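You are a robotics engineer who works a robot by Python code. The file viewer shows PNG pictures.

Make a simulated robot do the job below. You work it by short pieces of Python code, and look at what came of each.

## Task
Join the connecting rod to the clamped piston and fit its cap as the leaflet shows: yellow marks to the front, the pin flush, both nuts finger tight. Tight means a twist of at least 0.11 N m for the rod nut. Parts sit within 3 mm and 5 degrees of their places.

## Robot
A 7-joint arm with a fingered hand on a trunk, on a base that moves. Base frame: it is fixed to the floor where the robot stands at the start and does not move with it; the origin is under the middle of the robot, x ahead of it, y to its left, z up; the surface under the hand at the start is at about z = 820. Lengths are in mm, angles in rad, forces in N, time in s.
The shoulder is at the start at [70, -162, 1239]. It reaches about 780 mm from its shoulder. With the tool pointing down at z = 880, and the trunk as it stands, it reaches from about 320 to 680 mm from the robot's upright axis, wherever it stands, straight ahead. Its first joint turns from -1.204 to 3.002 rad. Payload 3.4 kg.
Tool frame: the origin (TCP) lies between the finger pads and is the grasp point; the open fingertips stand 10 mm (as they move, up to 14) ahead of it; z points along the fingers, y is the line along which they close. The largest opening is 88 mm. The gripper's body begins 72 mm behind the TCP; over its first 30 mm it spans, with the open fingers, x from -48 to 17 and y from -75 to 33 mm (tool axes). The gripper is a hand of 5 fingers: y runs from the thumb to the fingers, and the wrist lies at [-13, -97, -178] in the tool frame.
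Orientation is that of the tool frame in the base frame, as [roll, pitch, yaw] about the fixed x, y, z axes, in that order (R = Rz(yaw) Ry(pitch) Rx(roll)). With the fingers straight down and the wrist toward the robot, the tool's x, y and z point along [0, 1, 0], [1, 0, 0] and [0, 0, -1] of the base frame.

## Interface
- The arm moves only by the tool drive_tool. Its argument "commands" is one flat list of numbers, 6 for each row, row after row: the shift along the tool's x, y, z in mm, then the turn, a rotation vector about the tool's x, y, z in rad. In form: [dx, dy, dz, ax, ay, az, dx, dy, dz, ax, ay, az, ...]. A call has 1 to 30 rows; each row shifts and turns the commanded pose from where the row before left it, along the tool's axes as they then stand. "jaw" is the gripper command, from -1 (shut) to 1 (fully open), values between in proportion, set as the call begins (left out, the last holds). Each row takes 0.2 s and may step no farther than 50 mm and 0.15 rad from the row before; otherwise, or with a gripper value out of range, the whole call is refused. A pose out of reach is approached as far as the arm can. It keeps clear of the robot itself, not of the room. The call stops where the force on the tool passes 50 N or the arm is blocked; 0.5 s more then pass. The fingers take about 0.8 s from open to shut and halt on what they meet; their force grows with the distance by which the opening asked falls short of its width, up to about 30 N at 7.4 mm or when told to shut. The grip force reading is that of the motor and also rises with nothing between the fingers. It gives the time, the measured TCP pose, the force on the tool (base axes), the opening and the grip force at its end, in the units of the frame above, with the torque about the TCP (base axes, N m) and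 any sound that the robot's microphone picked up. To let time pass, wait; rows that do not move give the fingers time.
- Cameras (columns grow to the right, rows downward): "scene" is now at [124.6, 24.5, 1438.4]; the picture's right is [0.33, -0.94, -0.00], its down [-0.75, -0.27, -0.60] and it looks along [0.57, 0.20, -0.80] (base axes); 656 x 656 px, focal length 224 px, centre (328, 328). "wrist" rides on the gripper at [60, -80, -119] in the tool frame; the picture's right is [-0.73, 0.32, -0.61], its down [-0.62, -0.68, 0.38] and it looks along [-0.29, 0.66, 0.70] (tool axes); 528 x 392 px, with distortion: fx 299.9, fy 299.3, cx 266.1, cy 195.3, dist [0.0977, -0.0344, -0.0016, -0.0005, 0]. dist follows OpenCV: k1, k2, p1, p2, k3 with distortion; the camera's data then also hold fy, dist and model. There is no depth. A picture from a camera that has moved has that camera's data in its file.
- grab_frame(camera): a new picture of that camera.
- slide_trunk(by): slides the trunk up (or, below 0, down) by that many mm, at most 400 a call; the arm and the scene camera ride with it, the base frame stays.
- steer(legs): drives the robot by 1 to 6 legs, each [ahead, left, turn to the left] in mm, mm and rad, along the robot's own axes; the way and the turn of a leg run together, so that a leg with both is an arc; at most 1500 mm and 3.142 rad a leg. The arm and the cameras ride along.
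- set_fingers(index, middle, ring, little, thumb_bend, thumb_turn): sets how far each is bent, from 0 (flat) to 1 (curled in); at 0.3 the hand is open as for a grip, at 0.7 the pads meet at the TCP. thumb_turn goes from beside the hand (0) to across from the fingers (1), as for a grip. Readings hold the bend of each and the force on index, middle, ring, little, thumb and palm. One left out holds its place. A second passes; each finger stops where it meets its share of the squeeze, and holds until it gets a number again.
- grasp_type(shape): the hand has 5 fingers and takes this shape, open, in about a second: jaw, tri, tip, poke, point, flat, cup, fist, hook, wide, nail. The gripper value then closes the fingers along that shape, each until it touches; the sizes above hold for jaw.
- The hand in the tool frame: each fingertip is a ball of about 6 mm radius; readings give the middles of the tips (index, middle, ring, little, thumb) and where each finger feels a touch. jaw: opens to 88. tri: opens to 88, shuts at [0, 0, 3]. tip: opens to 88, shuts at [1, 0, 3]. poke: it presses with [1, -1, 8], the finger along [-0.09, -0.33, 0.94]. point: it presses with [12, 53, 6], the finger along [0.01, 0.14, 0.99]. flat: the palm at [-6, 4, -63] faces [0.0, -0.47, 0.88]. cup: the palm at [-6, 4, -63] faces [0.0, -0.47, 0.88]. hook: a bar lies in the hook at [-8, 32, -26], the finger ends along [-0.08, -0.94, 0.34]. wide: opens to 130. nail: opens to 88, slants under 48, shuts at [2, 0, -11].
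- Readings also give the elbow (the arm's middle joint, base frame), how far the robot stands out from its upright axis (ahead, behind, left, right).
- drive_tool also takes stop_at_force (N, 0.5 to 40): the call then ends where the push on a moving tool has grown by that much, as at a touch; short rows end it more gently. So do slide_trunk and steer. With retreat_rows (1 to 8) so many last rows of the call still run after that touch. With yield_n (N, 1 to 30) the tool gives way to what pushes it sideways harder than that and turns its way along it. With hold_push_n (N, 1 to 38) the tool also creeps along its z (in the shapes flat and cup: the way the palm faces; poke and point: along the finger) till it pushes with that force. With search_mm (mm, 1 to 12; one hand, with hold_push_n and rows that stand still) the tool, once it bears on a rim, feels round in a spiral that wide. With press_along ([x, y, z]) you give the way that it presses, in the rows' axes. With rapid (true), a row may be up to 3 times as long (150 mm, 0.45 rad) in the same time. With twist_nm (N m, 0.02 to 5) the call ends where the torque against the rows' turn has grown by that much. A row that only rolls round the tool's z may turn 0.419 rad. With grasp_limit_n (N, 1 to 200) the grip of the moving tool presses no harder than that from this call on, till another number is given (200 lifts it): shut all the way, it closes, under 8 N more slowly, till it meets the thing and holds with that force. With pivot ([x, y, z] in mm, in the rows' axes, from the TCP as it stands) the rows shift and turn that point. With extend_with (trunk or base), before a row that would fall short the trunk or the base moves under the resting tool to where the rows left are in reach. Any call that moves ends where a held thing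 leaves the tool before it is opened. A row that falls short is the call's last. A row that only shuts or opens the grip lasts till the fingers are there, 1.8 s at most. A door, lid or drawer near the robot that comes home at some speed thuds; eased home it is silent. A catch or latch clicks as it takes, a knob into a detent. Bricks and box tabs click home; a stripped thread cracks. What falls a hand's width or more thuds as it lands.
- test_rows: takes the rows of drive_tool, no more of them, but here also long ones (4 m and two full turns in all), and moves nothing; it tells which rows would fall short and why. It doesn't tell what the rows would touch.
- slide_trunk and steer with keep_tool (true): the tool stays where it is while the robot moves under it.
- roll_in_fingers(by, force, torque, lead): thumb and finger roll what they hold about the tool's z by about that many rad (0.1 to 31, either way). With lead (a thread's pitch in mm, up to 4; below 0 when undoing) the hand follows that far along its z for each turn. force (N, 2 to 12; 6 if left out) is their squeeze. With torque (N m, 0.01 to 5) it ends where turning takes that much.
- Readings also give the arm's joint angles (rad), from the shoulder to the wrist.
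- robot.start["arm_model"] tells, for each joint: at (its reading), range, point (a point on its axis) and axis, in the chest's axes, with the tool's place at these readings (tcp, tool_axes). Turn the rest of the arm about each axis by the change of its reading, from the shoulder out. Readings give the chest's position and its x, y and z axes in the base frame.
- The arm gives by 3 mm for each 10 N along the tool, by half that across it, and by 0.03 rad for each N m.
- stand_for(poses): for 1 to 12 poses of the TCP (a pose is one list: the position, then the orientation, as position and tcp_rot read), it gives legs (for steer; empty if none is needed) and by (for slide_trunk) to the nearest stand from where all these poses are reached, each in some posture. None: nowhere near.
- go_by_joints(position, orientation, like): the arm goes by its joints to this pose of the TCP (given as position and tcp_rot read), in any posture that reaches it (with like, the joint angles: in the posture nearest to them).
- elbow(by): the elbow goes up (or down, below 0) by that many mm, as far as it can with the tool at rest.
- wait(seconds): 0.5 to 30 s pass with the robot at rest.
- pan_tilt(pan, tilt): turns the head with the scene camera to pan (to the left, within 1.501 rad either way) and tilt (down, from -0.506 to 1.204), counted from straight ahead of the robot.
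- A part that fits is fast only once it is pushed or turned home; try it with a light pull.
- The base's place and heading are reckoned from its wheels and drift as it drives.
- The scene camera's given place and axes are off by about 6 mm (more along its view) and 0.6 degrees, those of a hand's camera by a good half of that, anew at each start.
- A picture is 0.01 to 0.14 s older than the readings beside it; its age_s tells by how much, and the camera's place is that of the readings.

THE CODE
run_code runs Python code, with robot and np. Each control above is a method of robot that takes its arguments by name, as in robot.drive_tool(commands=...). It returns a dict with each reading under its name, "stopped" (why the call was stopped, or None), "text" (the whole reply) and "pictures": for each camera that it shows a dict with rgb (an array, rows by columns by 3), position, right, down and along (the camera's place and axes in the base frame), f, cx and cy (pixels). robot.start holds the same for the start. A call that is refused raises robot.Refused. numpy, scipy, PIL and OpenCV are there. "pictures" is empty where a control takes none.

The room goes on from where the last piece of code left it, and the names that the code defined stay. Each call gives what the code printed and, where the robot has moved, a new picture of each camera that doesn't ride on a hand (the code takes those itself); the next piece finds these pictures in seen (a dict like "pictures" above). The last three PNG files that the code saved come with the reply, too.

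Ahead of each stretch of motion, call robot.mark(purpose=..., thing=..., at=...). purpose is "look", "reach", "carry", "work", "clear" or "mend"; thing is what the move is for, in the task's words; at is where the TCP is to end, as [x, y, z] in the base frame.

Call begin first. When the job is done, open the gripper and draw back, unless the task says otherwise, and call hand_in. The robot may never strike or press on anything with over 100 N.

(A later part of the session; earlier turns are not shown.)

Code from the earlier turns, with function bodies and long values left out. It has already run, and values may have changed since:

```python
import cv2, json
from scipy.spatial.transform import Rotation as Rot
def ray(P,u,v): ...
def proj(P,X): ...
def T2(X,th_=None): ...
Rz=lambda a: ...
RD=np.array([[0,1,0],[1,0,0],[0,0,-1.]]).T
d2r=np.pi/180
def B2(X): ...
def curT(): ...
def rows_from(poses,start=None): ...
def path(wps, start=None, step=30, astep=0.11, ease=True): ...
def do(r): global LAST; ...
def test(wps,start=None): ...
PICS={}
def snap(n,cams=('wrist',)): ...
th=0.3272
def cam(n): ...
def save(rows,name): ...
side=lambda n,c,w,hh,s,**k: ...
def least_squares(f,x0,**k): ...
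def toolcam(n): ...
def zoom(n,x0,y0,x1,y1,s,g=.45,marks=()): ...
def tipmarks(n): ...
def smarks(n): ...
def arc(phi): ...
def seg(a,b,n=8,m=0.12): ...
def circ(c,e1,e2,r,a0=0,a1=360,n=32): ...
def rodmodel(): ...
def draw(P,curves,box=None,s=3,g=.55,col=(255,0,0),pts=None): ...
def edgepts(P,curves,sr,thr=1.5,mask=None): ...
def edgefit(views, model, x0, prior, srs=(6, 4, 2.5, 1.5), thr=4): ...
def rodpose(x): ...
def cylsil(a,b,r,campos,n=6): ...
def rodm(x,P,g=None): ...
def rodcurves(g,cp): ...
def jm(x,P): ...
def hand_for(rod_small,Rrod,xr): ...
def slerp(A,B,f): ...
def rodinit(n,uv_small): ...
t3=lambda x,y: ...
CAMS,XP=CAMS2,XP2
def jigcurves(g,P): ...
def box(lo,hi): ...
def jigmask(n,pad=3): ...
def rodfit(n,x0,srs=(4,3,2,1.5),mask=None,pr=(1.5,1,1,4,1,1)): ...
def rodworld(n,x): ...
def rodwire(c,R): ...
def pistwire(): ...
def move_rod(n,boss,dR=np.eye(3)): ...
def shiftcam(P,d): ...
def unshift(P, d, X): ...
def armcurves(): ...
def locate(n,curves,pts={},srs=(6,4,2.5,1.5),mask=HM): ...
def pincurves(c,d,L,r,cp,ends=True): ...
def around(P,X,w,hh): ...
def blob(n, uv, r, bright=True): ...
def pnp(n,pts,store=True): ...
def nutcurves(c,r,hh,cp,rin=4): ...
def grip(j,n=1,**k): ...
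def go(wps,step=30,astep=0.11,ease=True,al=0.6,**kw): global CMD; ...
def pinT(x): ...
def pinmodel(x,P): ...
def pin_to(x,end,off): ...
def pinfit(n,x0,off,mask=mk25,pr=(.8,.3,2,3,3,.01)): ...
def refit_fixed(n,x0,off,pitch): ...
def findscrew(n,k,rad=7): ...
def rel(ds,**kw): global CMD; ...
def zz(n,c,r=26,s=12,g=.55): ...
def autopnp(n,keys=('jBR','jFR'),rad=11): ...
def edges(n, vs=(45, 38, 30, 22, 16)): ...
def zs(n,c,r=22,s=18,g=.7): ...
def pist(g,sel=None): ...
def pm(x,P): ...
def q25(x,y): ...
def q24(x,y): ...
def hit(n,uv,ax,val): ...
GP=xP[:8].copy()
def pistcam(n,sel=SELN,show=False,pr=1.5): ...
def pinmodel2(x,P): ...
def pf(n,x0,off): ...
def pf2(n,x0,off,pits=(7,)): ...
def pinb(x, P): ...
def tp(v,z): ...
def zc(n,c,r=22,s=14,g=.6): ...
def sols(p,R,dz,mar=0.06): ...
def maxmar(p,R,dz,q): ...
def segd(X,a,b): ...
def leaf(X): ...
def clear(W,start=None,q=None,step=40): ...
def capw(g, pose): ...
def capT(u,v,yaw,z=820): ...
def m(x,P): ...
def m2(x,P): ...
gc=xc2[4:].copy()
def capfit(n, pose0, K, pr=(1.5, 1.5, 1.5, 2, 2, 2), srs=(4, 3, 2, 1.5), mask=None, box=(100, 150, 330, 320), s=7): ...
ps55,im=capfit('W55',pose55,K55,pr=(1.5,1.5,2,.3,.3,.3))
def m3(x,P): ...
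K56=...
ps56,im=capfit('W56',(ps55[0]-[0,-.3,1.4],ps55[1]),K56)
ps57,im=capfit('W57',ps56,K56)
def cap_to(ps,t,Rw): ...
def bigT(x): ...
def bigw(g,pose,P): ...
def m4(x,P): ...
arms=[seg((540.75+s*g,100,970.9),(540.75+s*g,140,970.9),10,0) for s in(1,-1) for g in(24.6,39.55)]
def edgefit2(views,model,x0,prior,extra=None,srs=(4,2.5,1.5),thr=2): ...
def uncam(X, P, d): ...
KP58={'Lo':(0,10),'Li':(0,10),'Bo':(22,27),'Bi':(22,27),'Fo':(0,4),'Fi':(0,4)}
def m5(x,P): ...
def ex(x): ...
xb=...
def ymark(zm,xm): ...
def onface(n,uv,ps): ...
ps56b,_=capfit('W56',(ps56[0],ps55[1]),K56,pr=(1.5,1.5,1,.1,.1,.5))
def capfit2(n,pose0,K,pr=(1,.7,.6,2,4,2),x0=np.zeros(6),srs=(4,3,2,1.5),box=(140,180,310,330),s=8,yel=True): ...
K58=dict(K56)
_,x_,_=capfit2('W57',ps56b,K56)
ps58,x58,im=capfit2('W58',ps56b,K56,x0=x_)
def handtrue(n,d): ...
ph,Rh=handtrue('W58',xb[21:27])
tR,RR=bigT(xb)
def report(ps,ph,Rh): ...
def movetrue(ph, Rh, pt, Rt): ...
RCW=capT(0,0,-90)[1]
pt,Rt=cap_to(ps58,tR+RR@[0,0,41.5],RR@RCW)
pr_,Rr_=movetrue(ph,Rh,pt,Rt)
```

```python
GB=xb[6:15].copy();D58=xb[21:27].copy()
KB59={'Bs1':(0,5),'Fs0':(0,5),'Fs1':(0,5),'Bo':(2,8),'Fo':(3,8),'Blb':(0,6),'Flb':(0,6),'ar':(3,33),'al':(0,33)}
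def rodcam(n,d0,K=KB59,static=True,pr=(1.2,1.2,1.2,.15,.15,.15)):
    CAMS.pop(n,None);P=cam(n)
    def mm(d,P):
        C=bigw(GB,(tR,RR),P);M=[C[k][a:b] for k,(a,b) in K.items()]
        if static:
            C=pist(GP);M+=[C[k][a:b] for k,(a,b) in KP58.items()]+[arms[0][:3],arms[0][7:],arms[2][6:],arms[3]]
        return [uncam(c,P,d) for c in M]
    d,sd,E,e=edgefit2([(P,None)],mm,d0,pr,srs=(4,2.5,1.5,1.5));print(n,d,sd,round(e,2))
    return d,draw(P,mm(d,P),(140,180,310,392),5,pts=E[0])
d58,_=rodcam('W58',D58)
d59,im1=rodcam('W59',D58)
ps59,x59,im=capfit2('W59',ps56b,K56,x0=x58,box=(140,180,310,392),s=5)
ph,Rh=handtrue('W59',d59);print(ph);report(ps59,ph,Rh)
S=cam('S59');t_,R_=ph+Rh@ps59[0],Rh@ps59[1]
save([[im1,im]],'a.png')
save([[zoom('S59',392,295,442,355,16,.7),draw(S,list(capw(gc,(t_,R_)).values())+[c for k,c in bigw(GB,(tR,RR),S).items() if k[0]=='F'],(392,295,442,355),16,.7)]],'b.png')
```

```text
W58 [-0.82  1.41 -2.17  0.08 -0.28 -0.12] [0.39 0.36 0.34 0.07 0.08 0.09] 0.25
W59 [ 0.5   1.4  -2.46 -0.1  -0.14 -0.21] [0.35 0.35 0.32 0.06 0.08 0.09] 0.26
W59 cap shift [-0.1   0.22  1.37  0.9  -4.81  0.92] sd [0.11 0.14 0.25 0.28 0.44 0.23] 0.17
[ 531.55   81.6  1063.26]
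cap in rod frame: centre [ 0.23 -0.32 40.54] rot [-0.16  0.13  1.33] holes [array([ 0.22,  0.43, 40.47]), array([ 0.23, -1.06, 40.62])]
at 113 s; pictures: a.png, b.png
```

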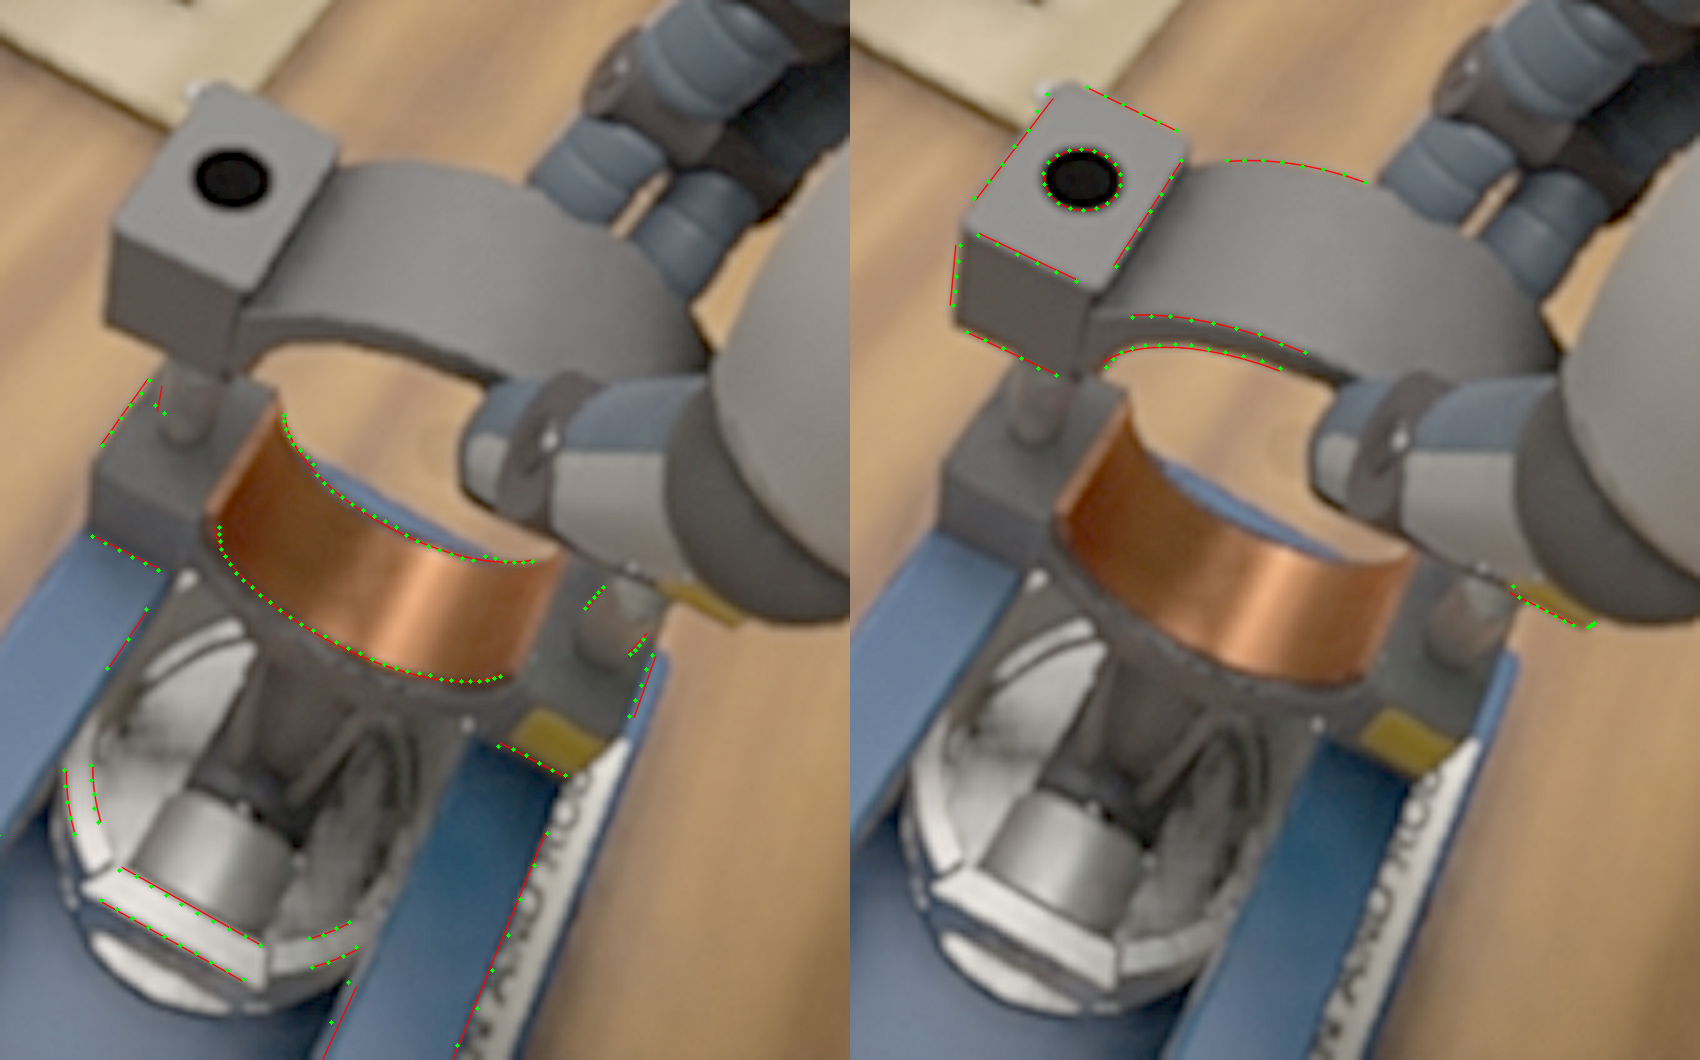

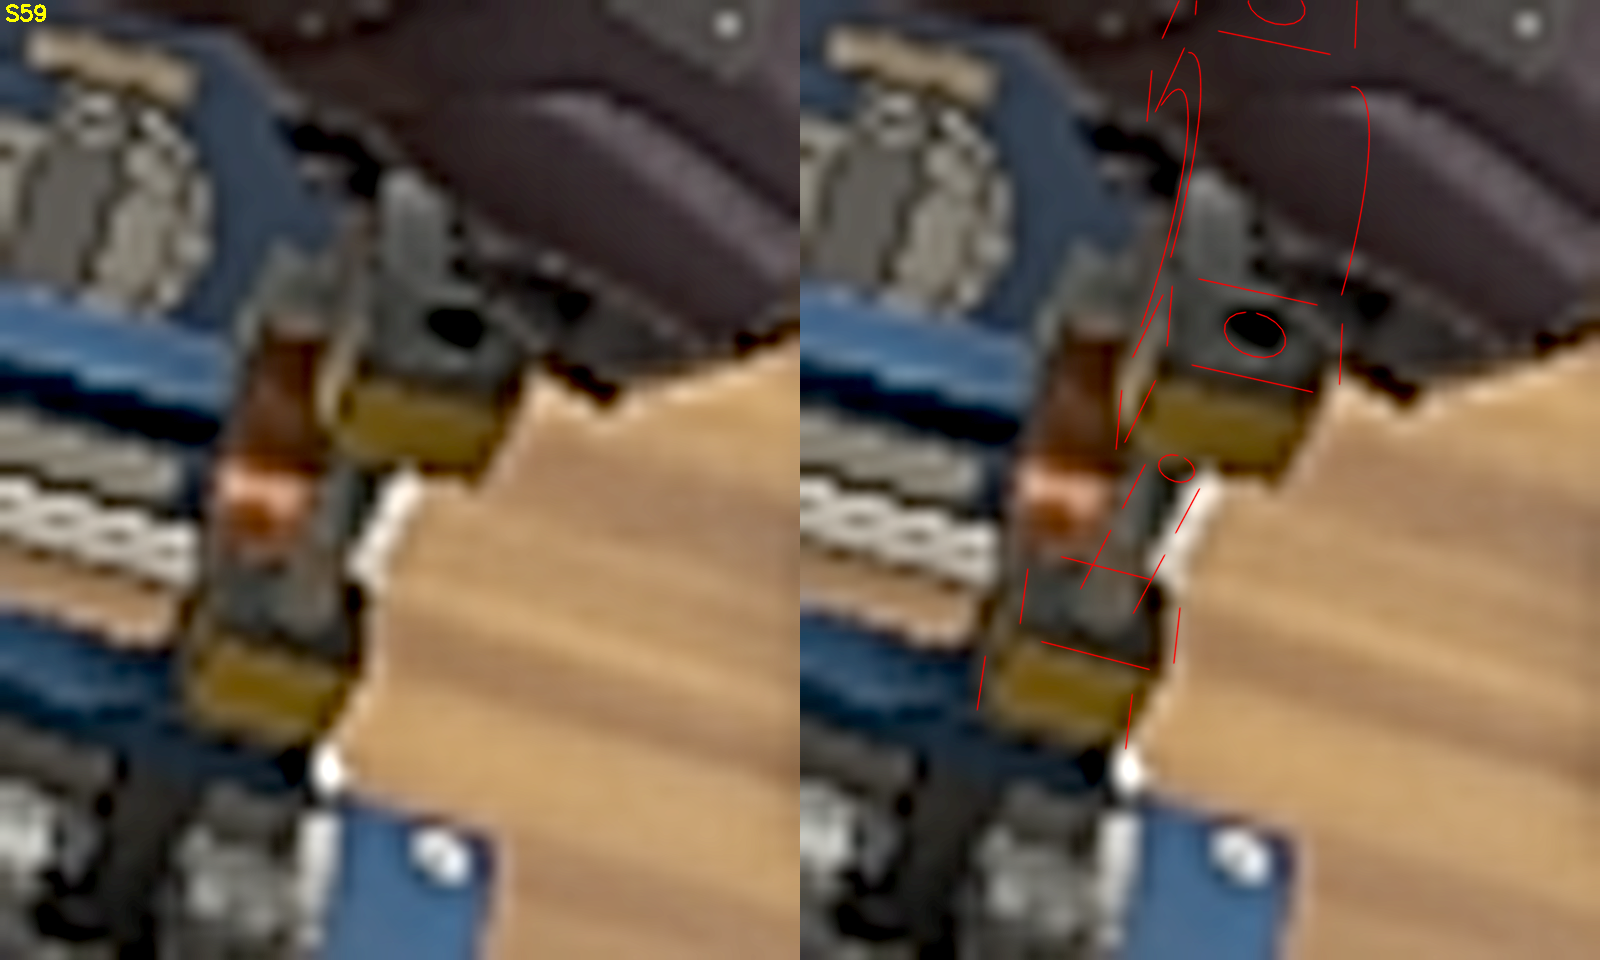

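```python
Rcorr=RR@Rz(0.3*d2r)@RCW
W=[]
for hh in(39.5,38,36.5,35,33.5,32,30,27,24):
    pt,Rt=cap_to(ps59,tR+RR@[0,0,hh],Rcorr);W.append(movetrue(ph,Rh,pt,Rt))
robot.mark(purpose='carry',thing='cap',at=B2(W[-1][0]-[0,0,24]).tolist())
r=do(robot.drive_tool(commands=rows_from(W)+[0.]*12,stop_at_force=4));CMD=None
print(T2(r.get('mean force',r['force'])))
snap('60',('wrist','scene'))
save([[zoom('W60',135,185,305,392,5,.6),cv2.resize(zoom('S60',392,295,442,355,16,.7),(862,1035))]],'a.png')
```

```text
stop: None | pos [ 531.53   81.6  1047.7 ] rot(deg vs down) [ 17.66 -16.56 -86.45] | F [-0.7  -0.19 -1.2 ] T [-0.02  0.06  0.01] | w 15.9 gf 14.9 [6.6, 6.6, 0.0, 0.1, 13.2, 0.0] | q [2.241, -0.028, -2.372, 1.813, -1.388, 1.36, 0.026] chest z 1205.8 t 115.8
    mean force : [-0.55, -0.01, -1.8]
    touch : [[7.6, 10.9, 2.7], [-7.5, 9.6, 2.8], None, None, [1.3, -11.7, 1.9]]
    joints allow a turn about the tool's z of : [3.142, -2.618]
[-0.52  0.17 -1.8 ]
at 116 s; pictures: scene, a.png
```

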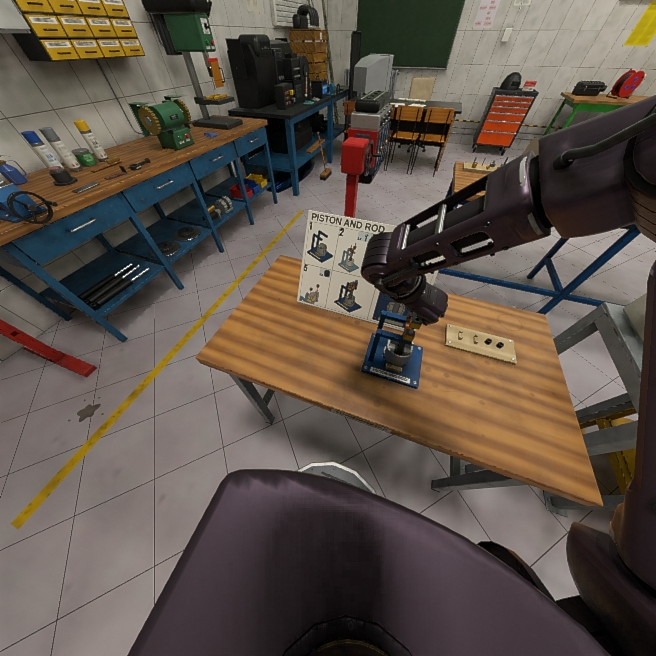

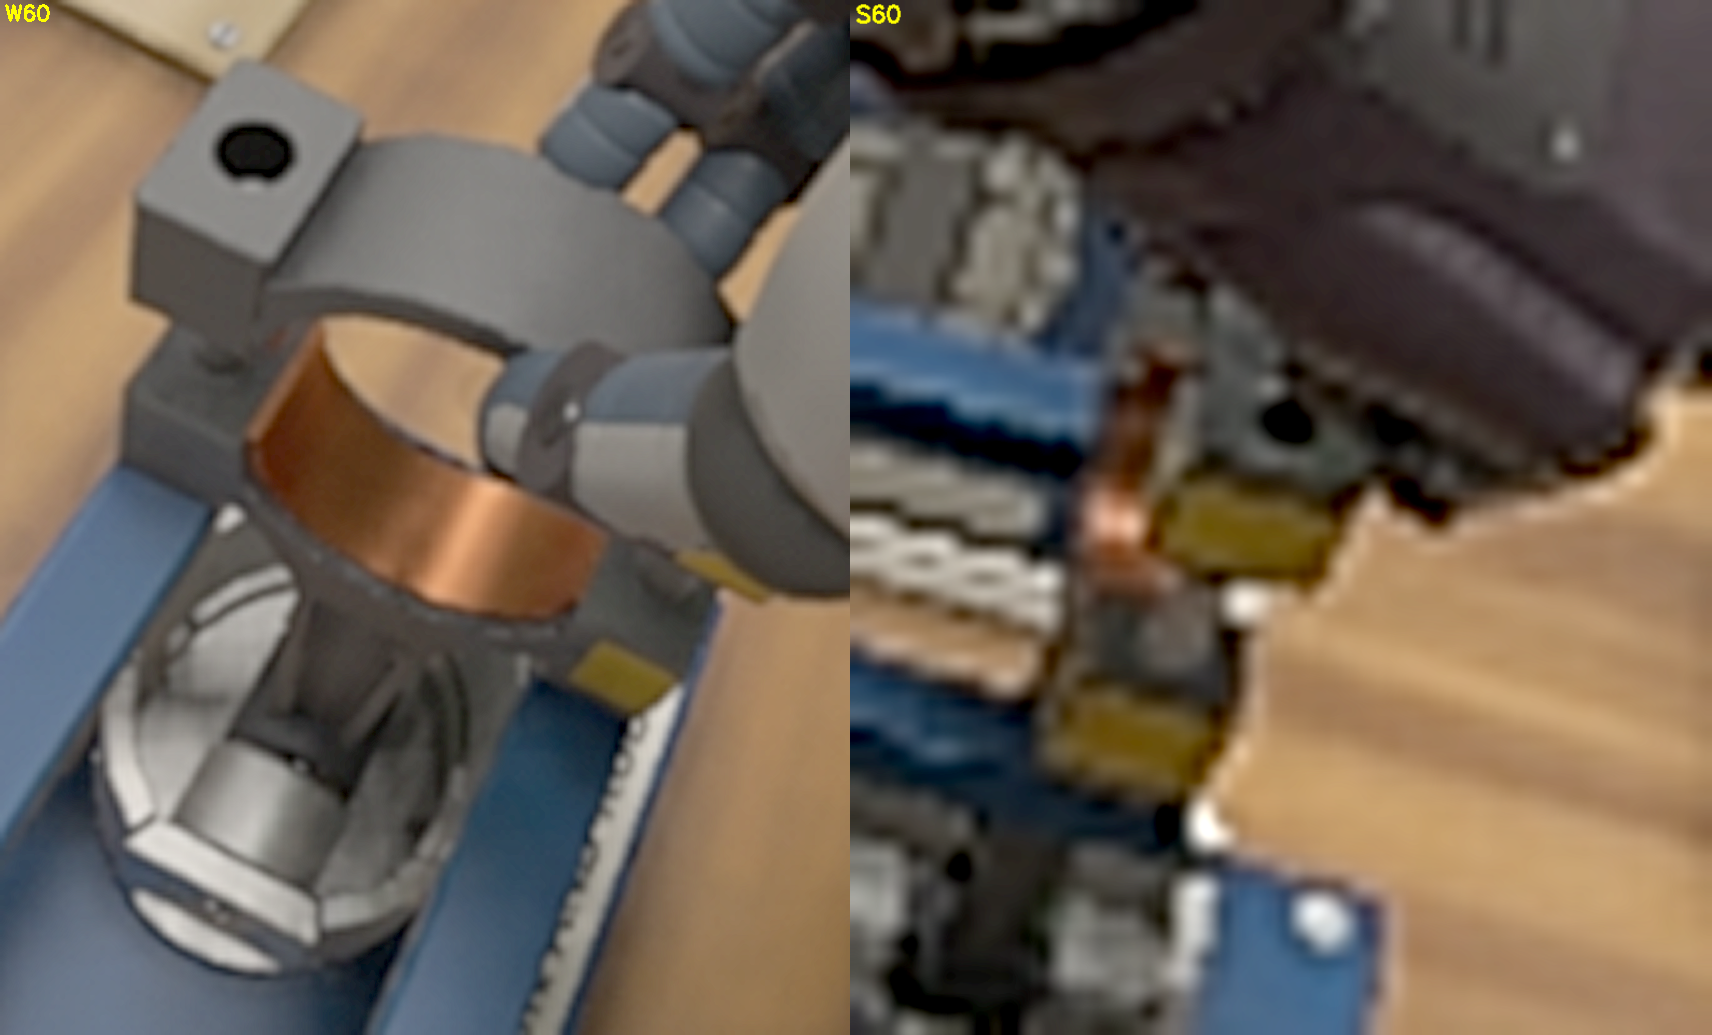

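```python
dn=-RR[:,2]
r=rel([dn*s for s in(4,5,5,4,3,2,1.5,1.5,1.5,1.5,1.5,1.5)],stop_at_force=7)
print(r['fingertips'],r.get('touch'))
snap('61',('wrist','scene'))
save([[zoom('W61',135,185,305,392,5,.6),cv2.resize(zoom('S61',392,295,442,355,16,.7),(862,1035))]],'a.png')
```

```text
stop: stopped in row 12: the force on the tool changed by as much as was asked; the commanded pose now lies on the row's line, as far along as the tool got | pos [ 531.49   81.19 1022.3 ] rot(deg vs down) [ 17.66 -16.56 -86.45] | F [0.45 0.69 0.8 ] T [-0.03  0.01  0.04] | w 16.4 gf 15.4 [7.4, 6.8, 0.1, 0.0, 14.8, 0.0] | q [2.154, -0.017, -2.36, 1.812, -1.463, 1.382, 0.084] chest z 1205.6 t 118.7
    touch : [[6.9, 9.5, 3.4], [-7.4, 8.4, 2.9], None, None, [1.2, -11.3, 2.2]]
    joints allow a turn about the tool's z of : [3.142, -1.745]
    stopped in row 12 : the force on the tool changed by as much as was asked; the commanded pose now lies on the row's line, as far along as the tool got
[[6.9, 13.3, 2.9], [-6.9, 12.7, 3.4], [-20.9, -3.6, -55.0], [-30.9, -4.5, -59.2], [1.6, -16.2, 1.6]] [[6.9, 9.5, 3.4], [-7.4, 8.4, 2.9], None, None, [1.2, -11.3, 2.2]]
at 119 s; pictures: scene, a.png
```

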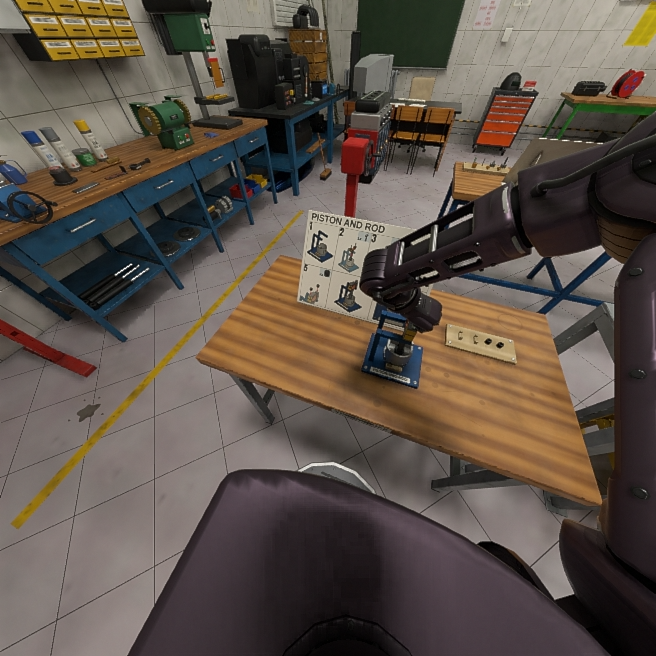

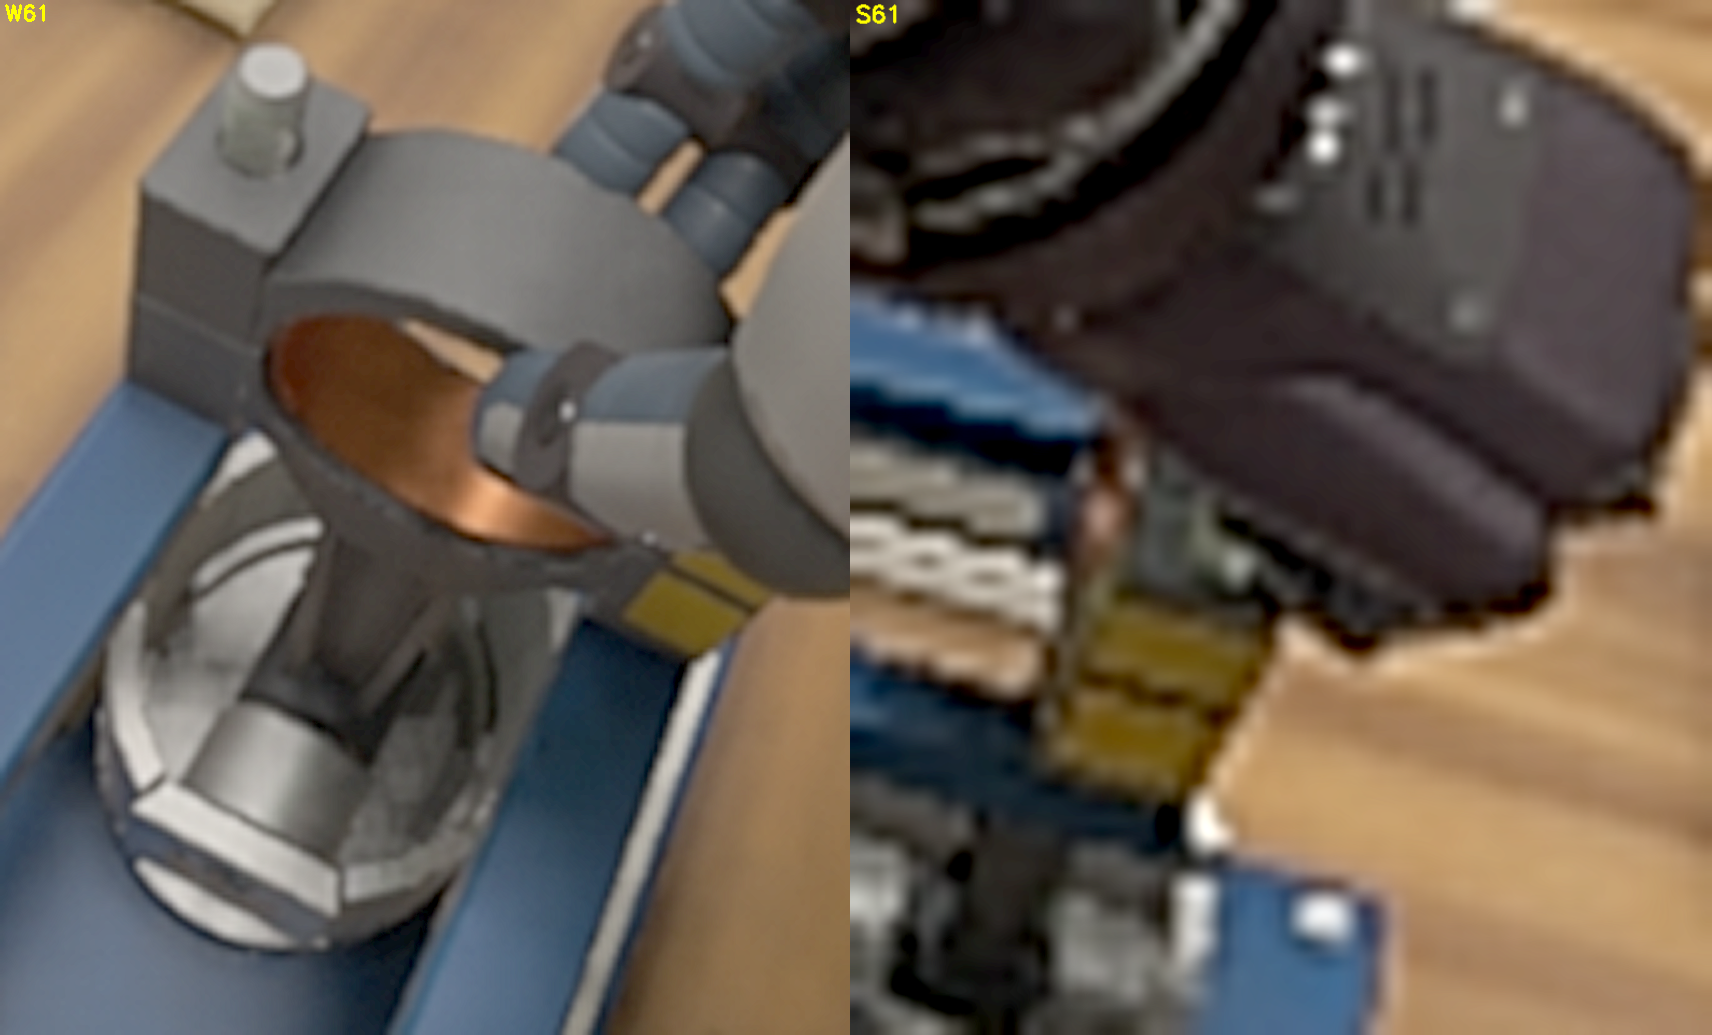

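```python
KB61={'Blb':(0,6),'Flb':(0,6),'al':(0,33)}
d61,im1=rodcam('W61',d59,KB61)
P=cam('W61');Pt=shiftcam(P,np.r_[d61[:3],d61[3:]*d2r])
cs_=list(capw(gc,(tR,RR@RCW)).values())+[circ(tR+RR@[32.05,0,hh],RR[:,0],RR[:,1],2.9) for hh in(35,37)]
# thread pitch along the front stud in W53
P3t=shiftcam(cam('W53'),np.r_[xb[15:18],xb[18:21]*d2r])
for s in(-1,1):
    c0=tR+RR@[s*32,0,0];w=P3t['position']-c0;w[2]=0;w/=np.linalg.norm(w);w=Rz(0.4)@w
    zs_=np.arange(14,40,.05);uv=proj(P3t,c0+w*3.9+zs_[:,None]*RR[:,2]).astype(np.float32)
    lum=cv2.remap(P3t['rgb'][...,1].astype(np.float32),uv[None,:,0],uv[None,:,1],cv2.INTER_CUBIC)[0]
    from scipy.signal import find_peaks
    pk=find_peaks(-lum,prominence=4)[0];print(s,zs_[pk],np.diff(zs_[pk]).round(2))
save([[draw(Pt,cs_,(140,180,310,330),7),cv2.resize(side('W53',(520,83,1015),50,50,14),(1050,1050))[:,:700]]],'a.png')
for yaw in(-45,-20,0,20,45):
    print(yaw,[(dz,[maxmar(pp,Rz(yaw*d2r)@RD,dz,[1.9+(-yaw*.006),0.5,-1.95,2.0,-2.0,1.25,-1.5-yaw*.012])[7].round(2) for pp in((508,82,1065),(572,84,1030),(688,-208,845))]) for dz in(-40,0,40,80)])
```

```text
W61 [-0.39  0.04 -1.89  0.26 -0.26 -0.39] [0.32 0.37 0.34 0.08 0.08 0.09] 0.31
-1 [21.45 23.25 24.45 25.75 26.95 28.1  29.55 30.65 31.9  33.2  34.4  35.65 39.6 ] [1.8  1.2  1.3  1.2  1.15 1.45 1.1  1.25 1.3  1.2  1.25 3.95]
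1 [22.8  24.05 25.05 26.25 27.7  28.95 30.15 31.45 32.55 33.8  35.1  39.4 ] [1.25 1.   1.2  1.45 1.25 1.2  1.3  1.1  1.25 1.3  4.3 ]
-45 [(-40, [np.float64(0.21), np.float64(0.2), np.float64(0.51)]), (0, [np.float64(0.21), np.float64(0.2), np.float64(0.57)]), (40, [np.float64(0.2), np.float64(0.2), np.float64(0.57)]), (80, [np.float64(0.19), np.float64(0.19), np.float64(-116.92)])]
-20 [(-40, [np.float64(0.29), np.float64(0.3), np.float64(0.71)]), (0, [np.float64(0.28), np.float64(0.3), np.float64(0.77)]), (40, [np.float64(0.26), np.float64(0.29), np.float64(0.68)]), (80, [np.float64(0.24), np.float64(0.28), np.float64(0.29)])]
0 [(-40, [np.float64(0.38), np.float64(0.4), np.float64(0.11)]), (0, [np.float64(0.35), np.float64(0.4), np.float64(0.0)]), (40, [np.float64(0.34), np.float64(0.4), np.float64(-0.22)]), (80, [np.float64(0.32), np.float64(0.4), np.float64(80278919845307.14)])]
20 [(-40, [np.float64(0.38), np.float64(0.53), np.float64(-0.72)]), (0, [np.float64(0.35), np.float64(0.53), np.float64(-0.93)]), (40, [np.float64(0.34), np.float64(0.54), np.float64(-253854321182900.9)]), (80, [np.float64(0.36), np.float64(0.55), np.float64(-123327577841483.28)])]
45 [(-40, [np.float64(0.41), np.float64(0.21), np.float64(-100748668885671.44)]), (0, [np.float64(0.45), np.float64(0.27), np.float64(-47600866843872.96)]), (40, [np.float64(0.44), np.float64(0.36), np.float64(-295842779814558.25)]), (80, [np.float64(0.45), np.float64(0.42), np.float64(-12998876668688.06)])]
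at 119 s; pictures: a.png
```

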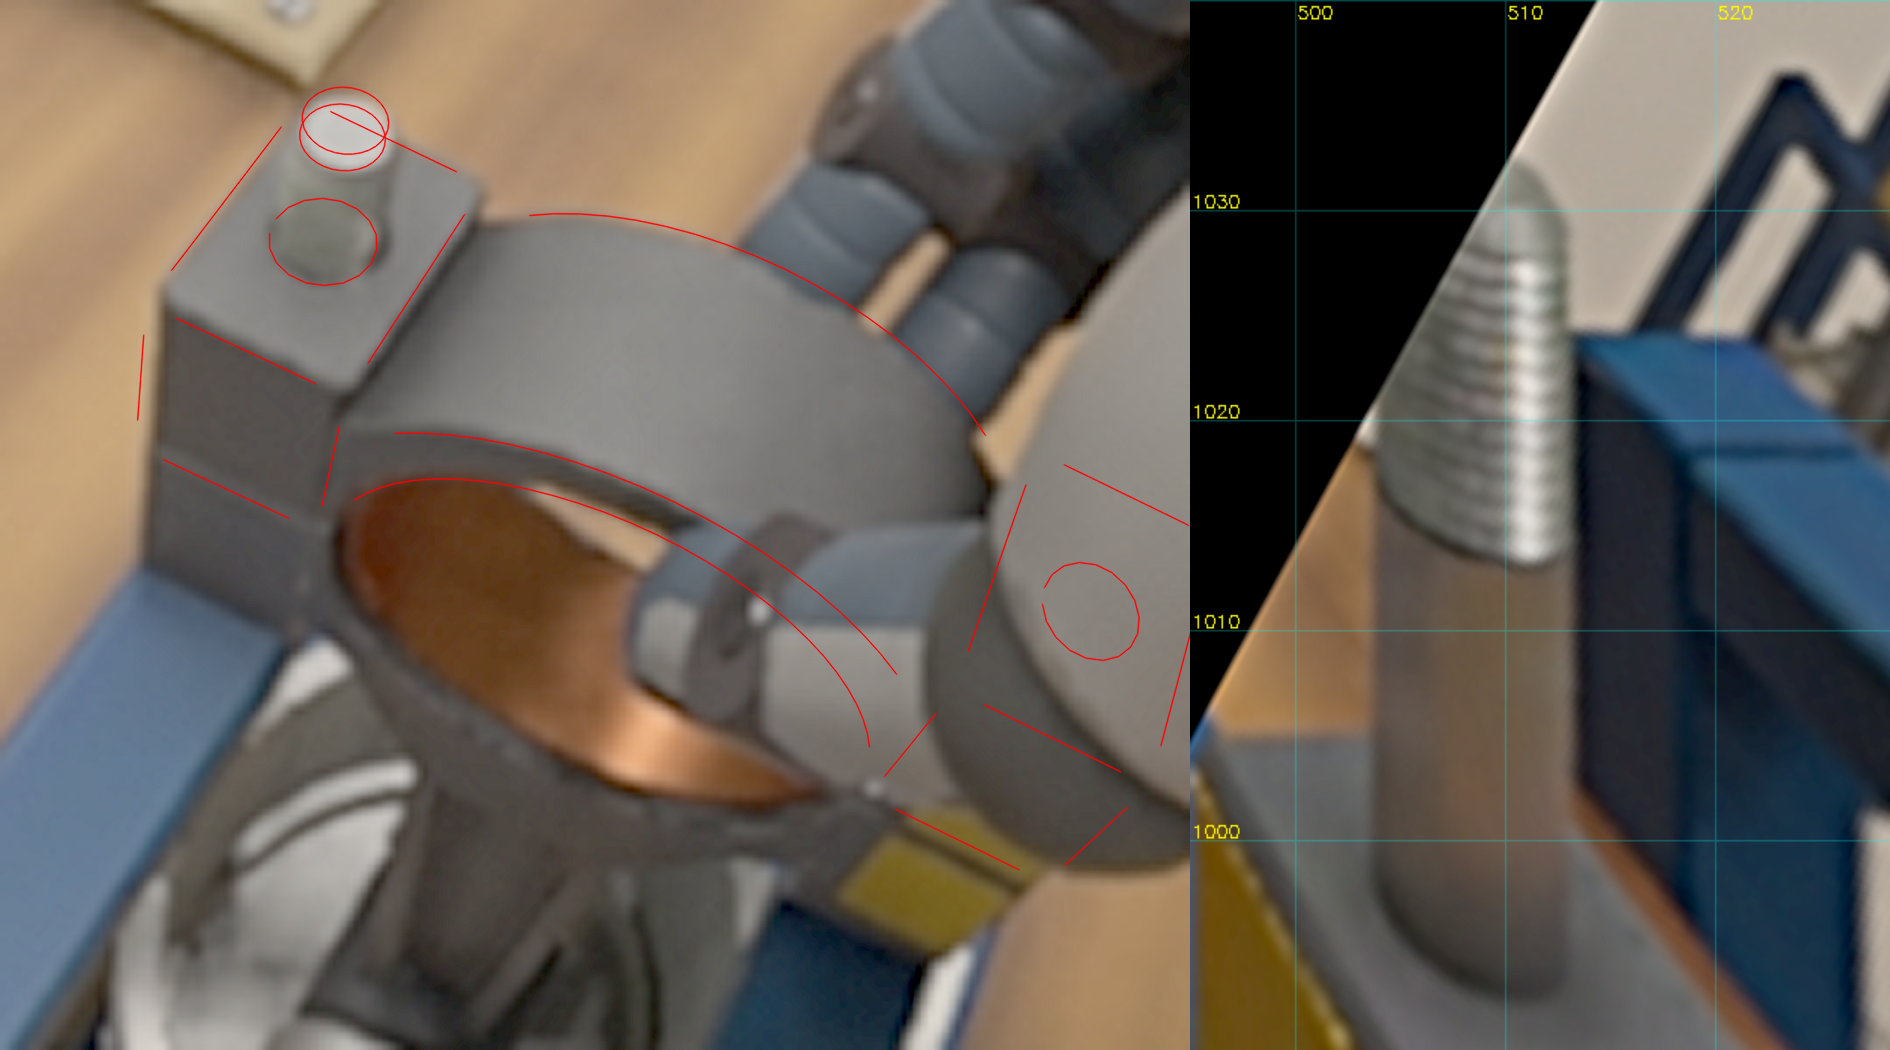

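```python
p,R=curT()
Rn=Rz(-20*d2r)@RD
N1=np.array([687.7,-175.6,832]);N2=np.array([687.8,-208.4,832])
lookn=N1+[0,0,50]
Wa=[(p+[-1,0,12],R),(p+[-4,-3,48],R)]
Wb=[((545,20,1085),slerp(R,Rn,.25)),((620,-100,1005),slerp(R,Rn,.7)),((680,-168,915),Rn),(lookn,Rn)]
q_=clear(Wa+Wb,step=70)
t_=test(Wa+Wb+[(N1+[0,0,12],Rn)])
if 'every row is in reach' in t_['text']:
    robot.mark(purpose='clear',thing='cap',at=B2(Wa[-1][0]).tolist())
    r=do(robot.drive_tool(commands=[0.]*12+rows_from(path(Wa,None,16,.1,True)),jaw=-0.22));CMD=Wa[-1]
    snap('62',('wrist','scene'))
    save([[zoom('W62',100,160,340,392,4,.6),cv2.resize(zoom('S62',392,295,442,355,16,.7),(773,928))]],'a.png')
```

```text
[ 530.   70. 1072.] 0.1 forearm 225 wrist 145 hand 44 leaflet 218 elbow [ 353.  -22. 1398.]
[ 541.   35. 1081.] 0.1 forearm 223 wrist 153 hand 47 leaflet 213 elbow [ 344.  -61. 1406.]
[ 559.   -3. 1070.] 0.1 forearm 208 wrist 154 hand 62 leaflet 207 elbow [ 343.  -98. 1398.]
[ 584.  -42. 1043.] 0.0 forearm 192 wrist 160 hand 91 leaflet 231 elbow [ 349. -144. 1367.]
[ 609.  -82. 1017.] 0.0 forearm 195 wrist 180 hand 120 leaflet 999 elbow [ 349. -181. 1334.]
[ 636. -119.  980.] 0.0 forearm 208 wrist 202 hand 128 leaflet 999 elbow [ 353. -199. 1300.]
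[ 666. -152.  936.] 0.1 forearm 226 wrist 226 hand 148 leaflet 999 elbow [ 365. -198. 1261.]
[ 688. -176.  882.] 0.2 forearm 242 wrist 242 hand 164 leaflet 999 elbow [ 380. -183. 1212.]
every row is in reach
fingertips at the last pose, as now bent (base frame): [[720.0, 63.0, 841.0], [720.0, 48.0, 841.0], [703.0, 35.0, 899.0], [701.0, 25.0, 903.0], [691.0, 58.0, 842.0]]
stop: None | pos [ 527.02   79.54 1068.2 ] rot(deg vs down) [ 17.66 -16.56 -86.45] | F [-0.03 -0.09 -1.3 ] T [-0.01  0.    0.  ] | w 34.9 gf 0.0 [0.1, 0.0, 0.1, 0.1, 0.0, 0.0] | q [2.309, -0.019, -2.372, 1.836, -1.34, 1.354, -0.009] chest z 1205.1 t 121.1
    joints allow a turn about the tool's z of : [3.142, -2.618]
at 121 s; pictures: scene, a.png
```

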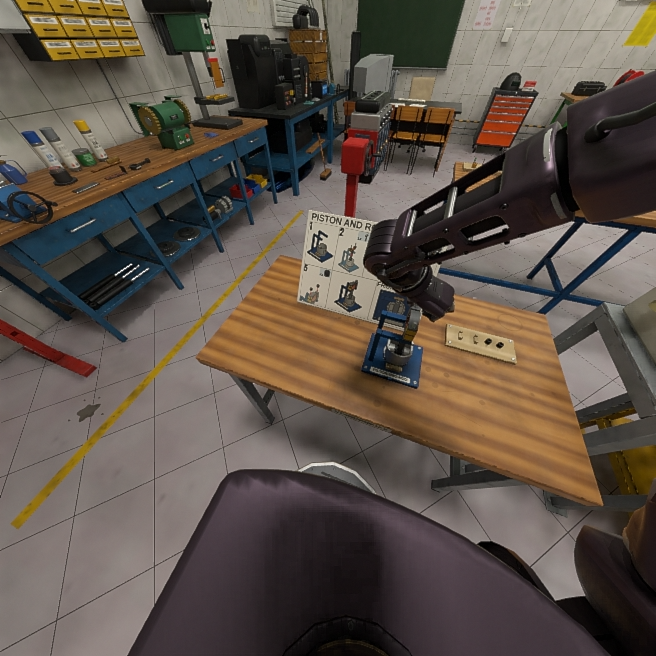

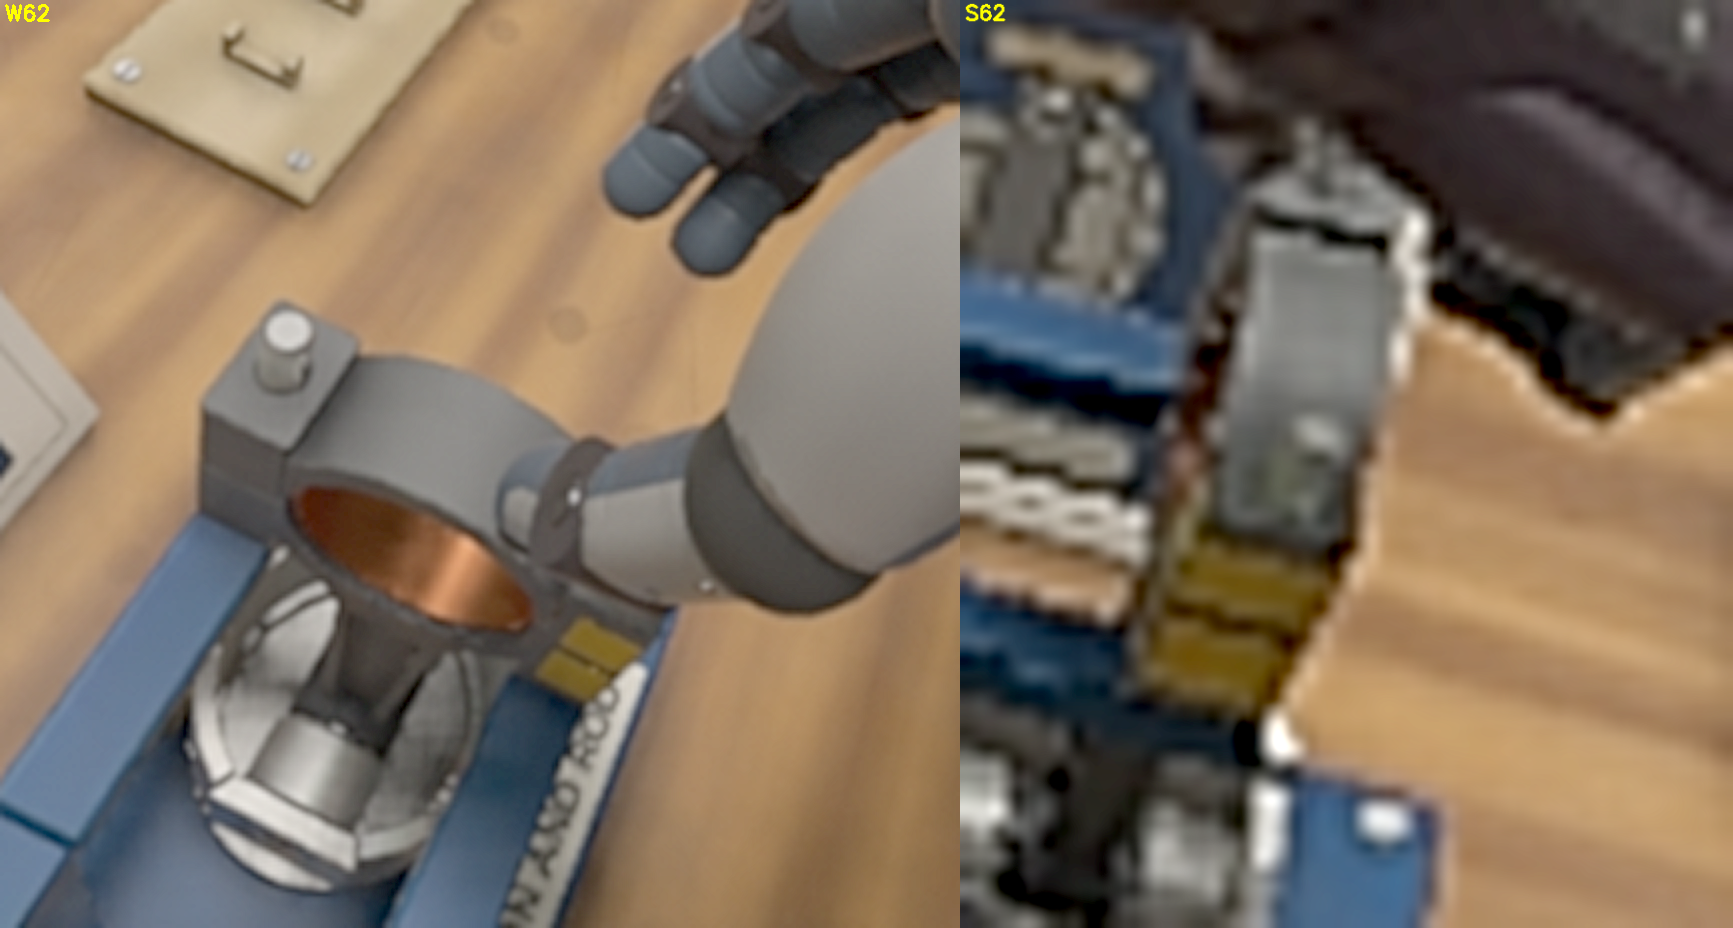

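```python
robot.mark(purpose='reach',thing='rod nut',at=B2(N1+[0,0,12]).tolist())
r=go(Wb,step=40,astep=0.12)
cm=CMD
r=do(robot.grasp_type(shape='tip'));CMD=cm
print(r['fingertips'])
snap('63',('wrist','scene'))
save([[zoom('W63',0,0,528,392,3)]],'a.png')
```

```text
stop: None | pos [ 689.29 -173.86  883.  ] rot(deg vs down) [  0.04  -0.1  -19.82] | F [-1.29  0.54 -0.5 ] T [-0.   -0.01 -0.03] | w 34.9 gf 0.0 [0.0, 0.0, 0.0, 0.0, 0.0, 0.1] | q [1.543, 0.672, -2.126, 1.098, -2.007, 0.658, -1.957] chest z 1205.2 t 124.9
    joints allow a turn about the tool's z of : [1.047, -0.349]
stop: None | pos [ 688.91 -174.05  883.2 ] rot(deg vs down) [  0.04  -0.1  -19.94] | F [ 0.66  0.09 -0.1 ] T [-0.01  0.04 -0.01] | w 82.8 gf 0.1 [0.0, 0.1, 0.0, 0.1, 0.1, 0.0] | q [1.545, 0.674, -2.126, 1.1, -2.009, 0.66, -1.955] chest z 1205.2 t 125.8
[[1.1, 48.6, 2.3], [-7.9, -3.0, -36.6], [-20.2, -5.6, -45.9], [-30.2, -7.2, -51.7], [-0.5, -50.3, 0.9]]
at 126 s; pictures: scene, a.png
```

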